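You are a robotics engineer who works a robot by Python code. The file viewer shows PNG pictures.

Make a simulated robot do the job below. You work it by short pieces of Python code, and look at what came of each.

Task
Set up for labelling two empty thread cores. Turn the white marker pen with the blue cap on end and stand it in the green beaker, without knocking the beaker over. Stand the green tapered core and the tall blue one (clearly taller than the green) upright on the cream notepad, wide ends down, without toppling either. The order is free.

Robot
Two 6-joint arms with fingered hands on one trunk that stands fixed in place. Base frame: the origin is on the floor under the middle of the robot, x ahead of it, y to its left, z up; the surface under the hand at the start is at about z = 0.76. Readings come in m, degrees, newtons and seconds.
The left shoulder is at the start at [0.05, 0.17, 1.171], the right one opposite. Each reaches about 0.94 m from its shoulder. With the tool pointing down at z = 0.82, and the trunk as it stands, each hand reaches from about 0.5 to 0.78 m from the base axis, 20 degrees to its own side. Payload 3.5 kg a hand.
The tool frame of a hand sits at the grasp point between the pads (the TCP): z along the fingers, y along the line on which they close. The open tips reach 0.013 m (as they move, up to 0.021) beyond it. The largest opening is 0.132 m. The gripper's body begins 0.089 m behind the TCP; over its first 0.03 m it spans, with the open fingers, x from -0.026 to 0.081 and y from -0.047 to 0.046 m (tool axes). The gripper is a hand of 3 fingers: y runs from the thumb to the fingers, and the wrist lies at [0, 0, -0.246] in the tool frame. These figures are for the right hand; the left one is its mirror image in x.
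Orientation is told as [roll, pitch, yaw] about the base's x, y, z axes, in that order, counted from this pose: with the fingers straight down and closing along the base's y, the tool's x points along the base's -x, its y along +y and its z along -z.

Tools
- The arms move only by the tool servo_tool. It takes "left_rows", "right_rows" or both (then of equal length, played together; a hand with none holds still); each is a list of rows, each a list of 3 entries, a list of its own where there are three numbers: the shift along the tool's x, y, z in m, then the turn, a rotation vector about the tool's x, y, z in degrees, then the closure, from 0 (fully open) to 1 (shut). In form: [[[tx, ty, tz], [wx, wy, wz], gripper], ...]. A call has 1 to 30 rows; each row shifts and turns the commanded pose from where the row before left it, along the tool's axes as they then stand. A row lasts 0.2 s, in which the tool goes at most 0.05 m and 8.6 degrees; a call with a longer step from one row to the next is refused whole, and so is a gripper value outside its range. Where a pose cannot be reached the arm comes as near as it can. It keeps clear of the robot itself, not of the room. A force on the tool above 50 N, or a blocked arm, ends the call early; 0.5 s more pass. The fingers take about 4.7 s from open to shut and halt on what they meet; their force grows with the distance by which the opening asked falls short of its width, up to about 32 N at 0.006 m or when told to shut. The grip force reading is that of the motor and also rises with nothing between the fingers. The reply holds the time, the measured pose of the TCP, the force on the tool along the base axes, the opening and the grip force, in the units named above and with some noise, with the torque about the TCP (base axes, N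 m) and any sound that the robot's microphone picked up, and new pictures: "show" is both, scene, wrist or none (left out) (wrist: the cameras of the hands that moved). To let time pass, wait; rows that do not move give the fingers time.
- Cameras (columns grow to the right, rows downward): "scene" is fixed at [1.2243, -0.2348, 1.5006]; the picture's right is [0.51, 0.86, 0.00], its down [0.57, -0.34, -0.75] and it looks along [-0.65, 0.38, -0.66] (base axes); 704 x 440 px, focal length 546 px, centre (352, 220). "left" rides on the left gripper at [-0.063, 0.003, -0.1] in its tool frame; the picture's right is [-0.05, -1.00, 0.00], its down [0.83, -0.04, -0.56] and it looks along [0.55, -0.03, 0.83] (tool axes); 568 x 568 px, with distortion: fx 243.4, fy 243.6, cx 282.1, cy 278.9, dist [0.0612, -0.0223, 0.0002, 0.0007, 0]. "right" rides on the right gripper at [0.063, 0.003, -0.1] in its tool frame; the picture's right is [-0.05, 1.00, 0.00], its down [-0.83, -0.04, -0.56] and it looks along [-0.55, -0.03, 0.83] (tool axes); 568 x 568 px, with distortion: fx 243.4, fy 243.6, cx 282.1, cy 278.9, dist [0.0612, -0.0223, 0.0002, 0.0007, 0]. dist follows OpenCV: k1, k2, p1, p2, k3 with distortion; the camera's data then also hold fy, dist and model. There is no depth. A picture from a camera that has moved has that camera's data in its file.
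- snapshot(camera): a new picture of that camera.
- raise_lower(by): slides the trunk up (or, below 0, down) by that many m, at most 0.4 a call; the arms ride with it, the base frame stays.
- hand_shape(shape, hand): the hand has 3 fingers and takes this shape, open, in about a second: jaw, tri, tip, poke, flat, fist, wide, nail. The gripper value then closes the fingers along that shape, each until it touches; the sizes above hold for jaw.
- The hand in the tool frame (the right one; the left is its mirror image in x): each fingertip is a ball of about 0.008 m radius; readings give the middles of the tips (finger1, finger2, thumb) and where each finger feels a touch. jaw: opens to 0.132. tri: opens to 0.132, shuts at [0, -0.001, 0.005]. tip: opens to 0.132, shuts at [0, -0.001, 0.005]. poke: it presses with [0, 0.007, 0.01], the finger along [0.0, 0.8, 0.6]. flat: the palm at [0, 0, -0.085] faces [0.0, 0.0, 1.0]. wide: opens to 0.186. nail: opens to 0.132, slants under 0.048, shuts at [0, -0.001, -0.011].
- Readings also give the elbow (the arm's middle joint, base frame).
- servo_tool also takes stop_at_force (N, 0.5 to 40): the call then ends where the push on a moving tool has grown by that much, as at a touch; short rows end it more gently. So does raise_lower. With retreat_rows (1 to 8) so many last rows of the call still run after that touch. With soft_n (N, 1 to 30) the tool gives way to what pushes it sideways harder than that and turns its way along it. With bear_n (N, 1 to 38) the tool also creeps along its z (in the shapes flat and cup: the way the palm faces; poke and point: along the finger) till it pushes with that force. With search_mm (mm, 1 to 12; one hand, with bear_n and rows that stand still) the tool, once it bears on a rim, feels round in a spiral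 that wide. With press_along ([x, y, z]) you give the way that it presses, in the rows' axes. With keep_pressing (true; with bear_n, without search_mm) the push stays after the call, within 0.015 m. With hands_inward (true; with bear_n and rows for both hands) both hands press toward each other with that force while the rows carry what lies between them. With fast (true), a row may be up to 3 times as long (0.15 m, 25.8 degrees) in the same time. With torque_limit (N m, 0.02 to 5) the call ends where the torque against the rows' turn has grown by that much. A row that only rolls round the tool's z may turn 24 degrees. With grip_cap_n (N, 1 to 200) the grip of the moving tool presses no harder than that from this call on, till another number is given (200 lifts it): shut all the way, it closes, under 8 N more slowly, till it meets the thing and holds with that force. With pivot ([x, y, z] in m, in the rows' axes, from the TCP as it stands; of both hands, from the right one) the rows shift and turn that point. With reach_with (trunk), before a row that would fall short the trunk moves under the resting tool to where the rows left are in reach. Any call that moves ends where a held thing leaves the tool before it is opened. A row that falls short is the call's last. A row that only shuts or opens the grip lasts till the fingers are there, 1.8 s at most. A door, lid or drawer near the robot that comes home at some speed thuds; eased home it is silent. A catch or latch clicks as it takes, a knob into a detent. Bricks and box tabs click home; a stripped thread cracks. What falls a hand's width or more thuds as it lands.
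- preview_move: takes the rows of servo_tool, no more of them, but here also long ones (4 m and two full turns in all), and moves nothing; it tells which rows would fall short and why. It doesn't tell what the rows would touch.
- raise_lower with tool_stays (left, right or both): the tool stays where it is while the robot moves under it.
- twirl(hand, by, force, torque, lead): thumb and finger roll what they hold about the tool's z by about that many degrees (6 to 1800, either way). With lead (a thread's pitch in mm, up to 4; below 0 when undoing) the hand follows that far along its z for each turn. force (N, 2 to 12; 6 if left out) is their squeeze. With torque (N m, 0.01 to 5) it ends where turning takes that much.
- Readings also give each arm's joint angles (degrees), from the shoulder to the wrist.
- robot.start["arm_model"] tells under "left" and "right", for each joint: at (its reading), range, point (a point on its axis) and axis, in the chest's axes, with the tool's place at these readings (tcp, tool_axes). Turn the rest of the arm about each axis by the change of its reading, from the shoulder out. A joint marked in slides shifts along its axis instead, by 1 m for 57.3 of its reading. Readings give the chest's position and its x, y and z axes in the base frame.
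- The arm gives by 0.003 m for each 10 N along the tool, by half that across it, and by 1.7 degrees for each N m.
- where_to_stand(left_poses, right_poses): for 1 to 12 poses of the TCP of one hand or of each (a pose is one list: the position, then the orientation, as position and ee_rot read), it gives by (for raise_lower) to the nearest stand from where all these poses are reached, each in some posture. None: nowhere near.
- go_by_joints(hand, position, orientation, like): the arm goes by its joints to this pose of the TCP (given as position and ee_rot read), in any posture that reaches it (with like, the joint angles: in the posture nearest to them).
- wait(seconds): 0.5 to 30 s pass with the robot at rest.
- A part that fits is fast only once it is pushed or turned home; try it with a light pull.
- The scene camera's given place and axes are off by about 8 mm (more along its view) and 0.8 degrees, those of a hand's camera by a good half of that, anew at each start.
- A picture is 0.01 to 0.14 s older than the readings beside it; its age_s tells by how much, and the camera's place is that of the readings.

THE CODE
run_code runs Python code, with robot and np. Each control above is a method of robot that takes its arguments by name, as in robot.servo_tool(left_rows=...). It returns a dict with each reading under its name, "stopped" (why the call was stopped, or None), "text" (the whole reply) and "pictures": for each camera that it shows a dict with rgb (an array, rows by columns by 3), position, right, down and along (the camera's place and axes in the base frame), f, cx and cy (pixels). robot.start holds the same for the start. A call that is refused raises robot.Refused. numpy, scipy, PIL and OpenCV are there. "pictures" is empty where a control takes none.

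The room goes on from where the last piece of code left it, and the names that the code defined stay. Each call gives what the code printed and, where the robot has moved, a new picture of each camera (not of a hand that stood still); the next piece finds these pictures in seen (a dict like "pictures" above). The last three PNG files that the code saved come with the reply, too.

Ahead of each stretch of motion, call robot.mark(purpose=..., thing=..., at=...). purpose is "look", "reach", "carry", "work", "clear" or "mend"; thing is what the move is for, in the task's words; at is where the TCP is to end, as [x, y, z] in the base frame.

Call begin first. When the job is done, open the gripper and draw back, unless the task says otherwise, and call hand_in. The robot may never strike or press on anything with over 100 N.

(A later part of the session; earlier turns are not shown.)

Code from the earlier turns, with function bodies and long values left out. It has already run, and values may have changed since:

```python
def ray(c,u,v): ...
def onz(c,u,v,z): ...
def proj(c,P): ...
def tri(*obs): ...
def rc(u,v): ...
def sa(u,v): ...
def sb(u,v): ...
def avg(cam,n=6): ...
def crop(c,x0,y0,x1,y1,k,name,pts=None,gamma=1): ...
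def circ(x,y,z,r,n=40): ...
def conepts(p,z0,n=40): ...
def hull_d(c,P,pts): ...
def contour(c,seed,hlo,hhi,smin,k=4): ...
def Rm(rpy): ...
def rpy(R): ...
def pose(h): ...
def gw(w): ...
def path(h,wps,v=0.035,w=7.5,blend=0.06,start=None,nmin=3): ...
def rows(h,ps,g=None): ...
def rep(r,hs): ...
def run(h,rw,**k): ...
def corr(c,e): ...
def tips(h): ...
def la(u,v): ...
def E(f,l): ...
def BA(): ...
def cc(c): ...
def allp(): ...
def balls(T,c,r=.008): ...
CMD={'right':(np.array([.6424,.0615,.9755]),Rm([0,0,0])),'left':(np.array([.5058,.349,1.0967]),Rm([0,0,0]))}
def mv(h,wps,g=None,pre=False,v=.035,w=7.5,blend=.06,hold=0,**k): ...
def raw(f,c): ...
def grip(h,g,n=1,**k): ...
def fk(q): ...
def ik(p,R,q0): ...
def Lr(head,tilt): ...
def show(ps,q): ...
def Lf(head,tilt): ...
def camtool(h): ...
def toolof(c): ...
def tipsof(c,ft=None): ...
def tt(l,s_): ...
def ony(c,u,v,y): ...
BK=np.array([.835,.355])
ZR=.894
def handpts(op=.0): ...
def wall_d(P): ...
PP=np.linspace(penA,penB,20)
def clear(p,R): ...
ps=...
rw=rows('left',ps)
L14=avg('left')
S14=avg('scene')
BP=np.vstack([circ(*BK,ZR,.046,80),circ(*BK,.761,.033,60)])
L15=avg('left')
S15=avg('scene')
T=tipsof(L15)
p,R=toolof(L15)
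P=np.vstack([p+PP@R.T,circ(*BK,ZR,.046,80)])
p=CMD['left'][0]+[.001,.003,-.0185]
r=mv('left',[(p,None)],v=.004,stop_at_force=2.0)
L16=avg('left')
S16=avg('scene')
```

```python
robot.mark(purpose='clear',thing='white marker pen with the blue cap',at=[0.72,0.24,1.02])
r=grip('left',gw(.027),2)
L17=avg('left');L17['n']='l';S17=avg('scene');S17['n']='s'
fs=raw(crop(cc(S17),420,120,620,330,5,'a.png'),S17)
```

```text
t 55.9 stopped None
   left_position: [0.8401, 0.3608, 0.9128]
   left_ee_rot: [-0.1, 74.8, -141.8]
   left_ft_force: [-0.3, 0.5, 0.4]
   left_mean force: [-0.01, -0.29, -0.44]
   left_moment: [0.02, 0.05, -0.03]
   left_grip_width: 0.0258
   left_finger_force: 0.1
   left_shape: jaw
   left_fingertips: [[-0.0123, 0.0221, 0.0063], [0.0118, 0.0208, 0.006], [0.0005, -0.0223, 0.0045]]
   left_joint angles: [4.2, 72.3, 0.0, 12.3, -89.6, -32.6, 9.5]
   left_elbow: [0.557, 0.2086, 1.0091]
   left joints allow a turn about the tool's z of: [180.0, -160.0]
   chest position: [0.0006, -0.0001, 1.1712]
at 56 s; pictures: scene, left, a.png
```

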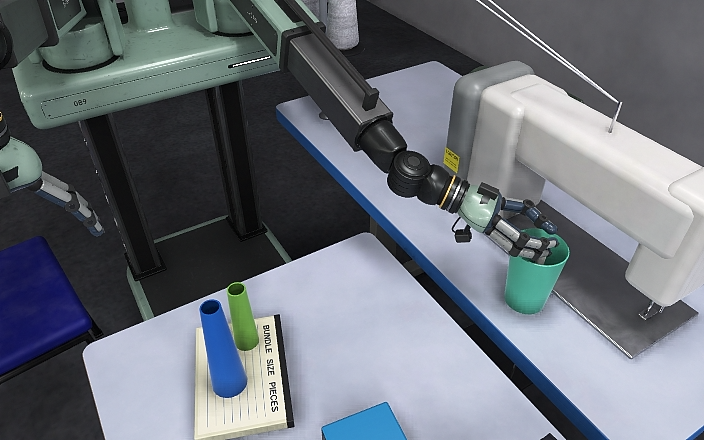

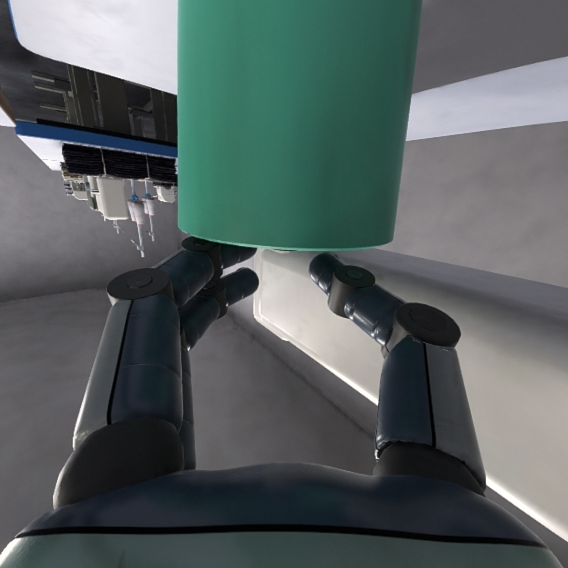

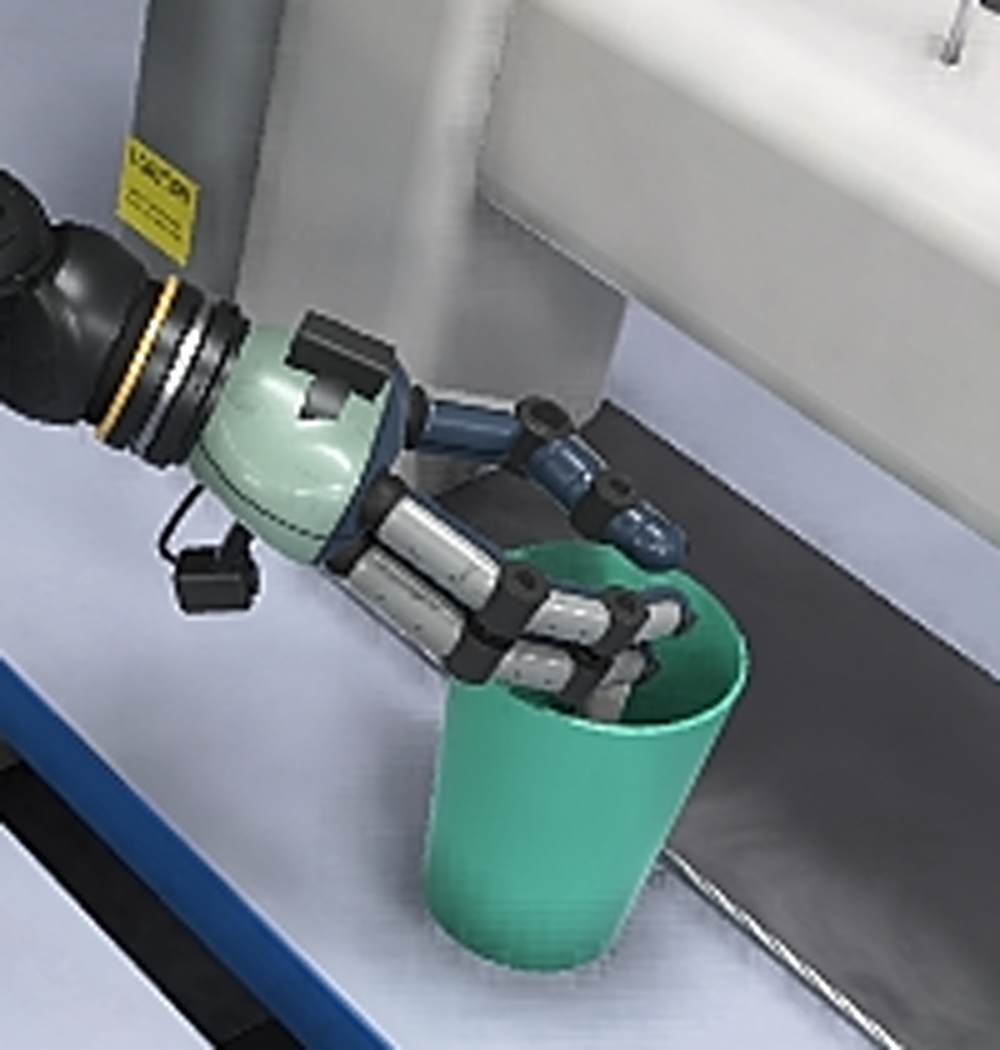

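```python
p=CMD['left'][0]
ps=path('left',[(p+[0,0,.055],None),([.72,.24,1.02],None)],v=.022,blend=.06,start=CMD['left'])
rw=rows('left',ps)
for i in range(3,len(rw)): rw[i][2]=0.
t=robot.preview_move(left_rows=rw)['text'];print(t)
if t.startswith('every'): r=run('left',rw)
S18=avg('scene');S18['n']='s'
crop(cc(S18),470,195,610,330,7,'a.png',circ(*BK,ZR,.046,80))
fs=raw(crop(cc(S18),160,260,340,440,6,'b.png'),S18)
```

```text
every row is in reach
left fingertips at the last pose, as now bent (base frame): [[0.736, 0.224, 1.006], [0.741, 0.229, 1.029], [0.71, 0.26, 1.018]]
t 59.2 stopped None
   left_position: [0.7195, 0.2378, 1.019]
   left_ee_rot: [-0.1, 74.8, -141.9]
   left_ft_force: [0.2, -0.4, -0.4]
   left_moment: [0.0, 0.0, -0.04]
   left_grip_width: 0.1315
   left_finger_force: 0.1
   left_shape: jaw
   left_fingertips: [[-0.0121, 0.0742, 0.0052], [0.0118, 0.0738, 0.005], [0.0, -0.0744, 0.0042]]
   left_joint angles: [-9.2, 79.9, 0.0, 4.4, -78.8, -46.4, -0.2]
   left_elbow: [0.4346, 0.1061, 1.103]
   left joints allow a turn about the tool's z of: [170.0, -170.0]
   chest position: [0.0004, -0.0003, 1.1712]
at 59 s; pictures: scene, left, a.png, b.png
```

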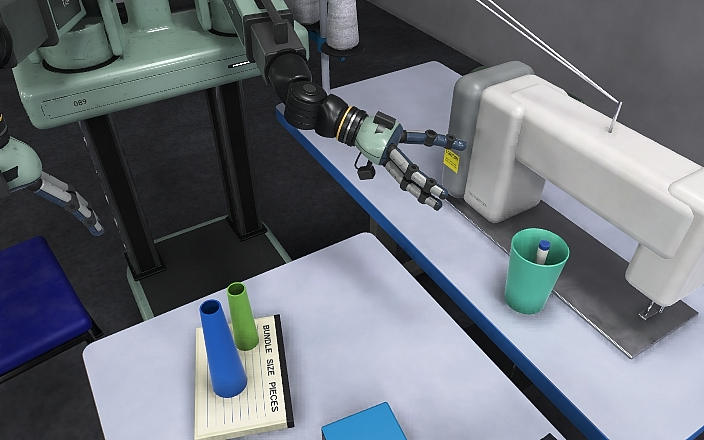

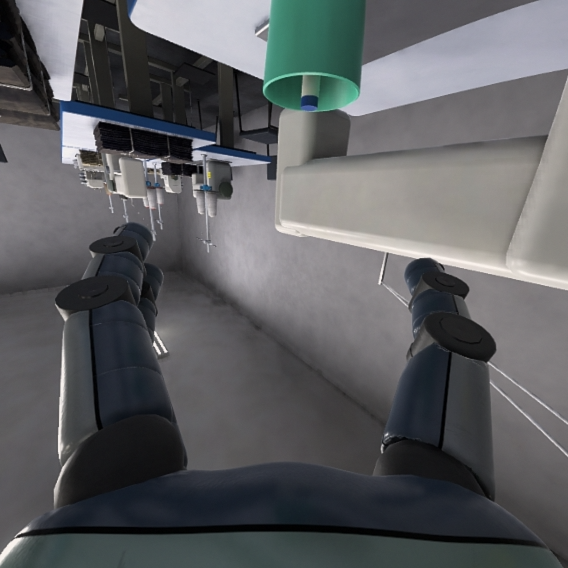

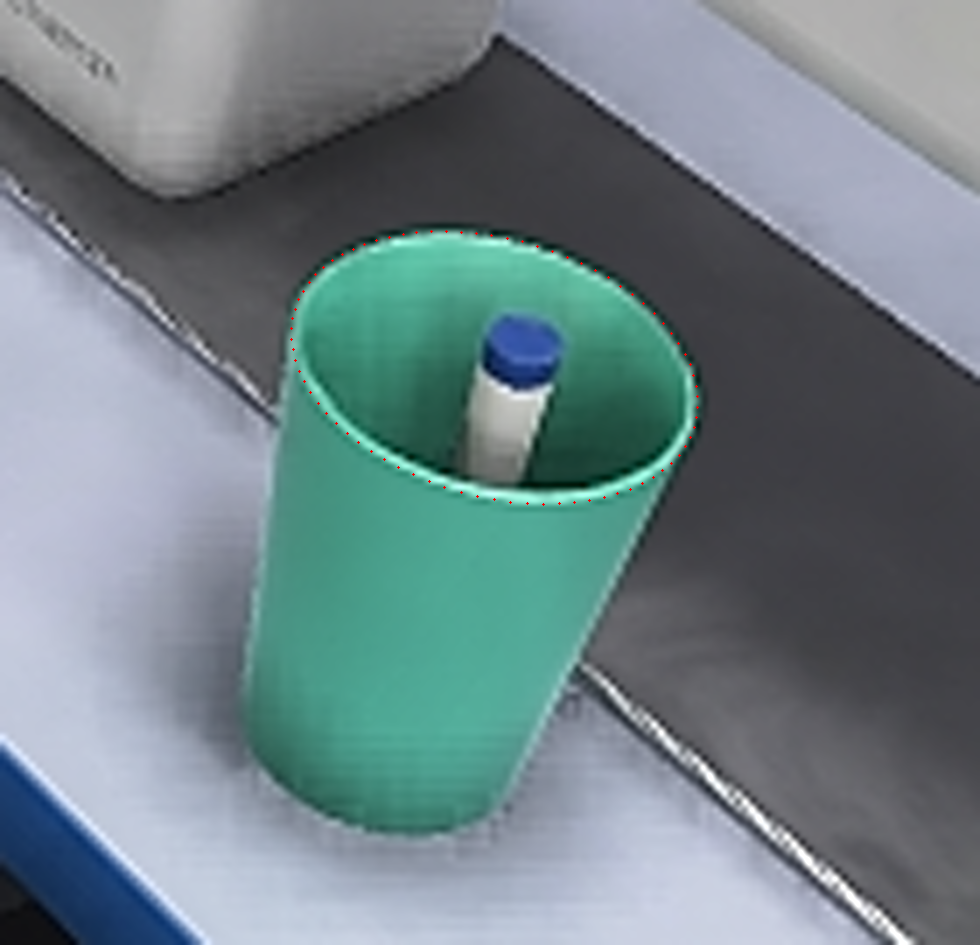

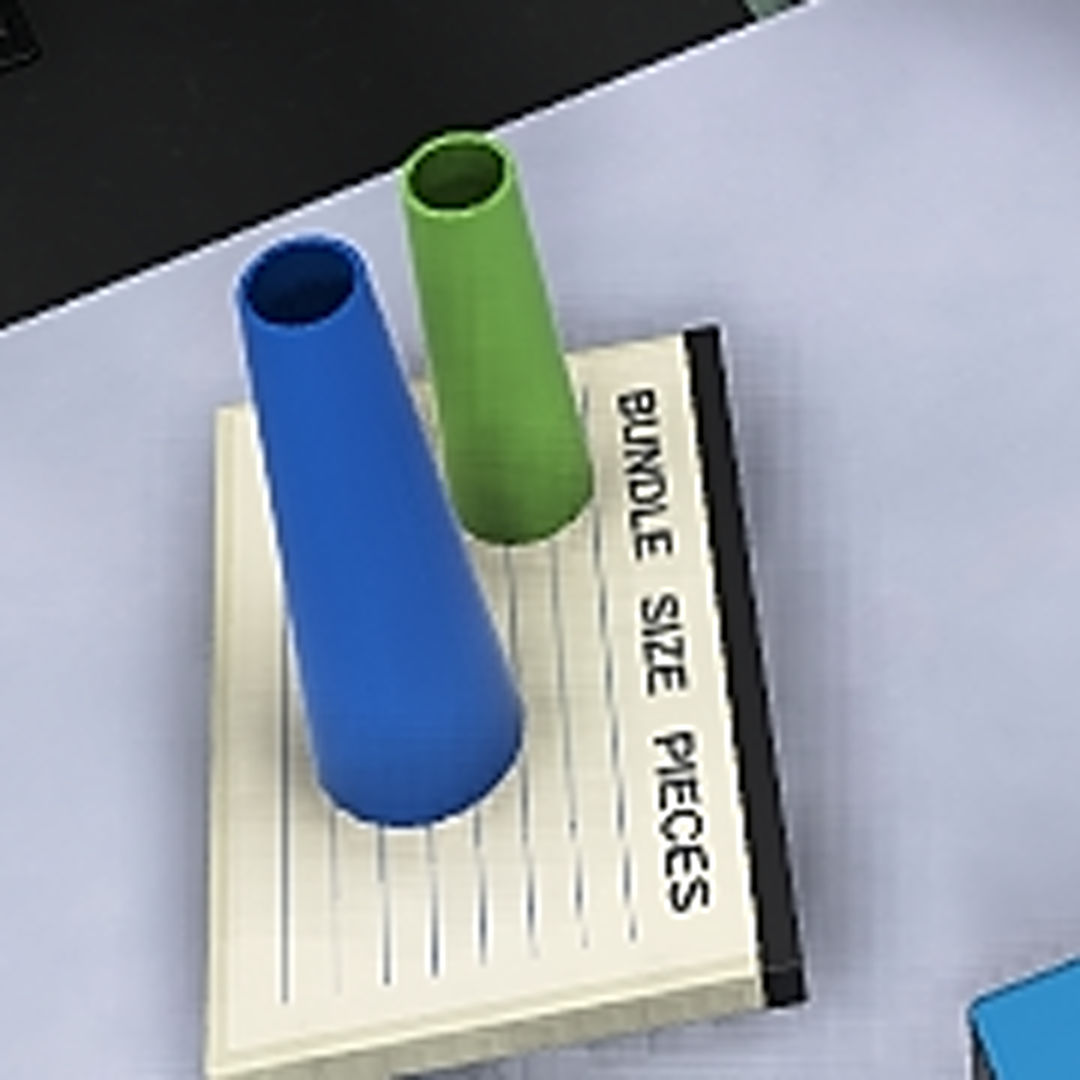

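Request:
hand_in()

```text
Handed in.
```

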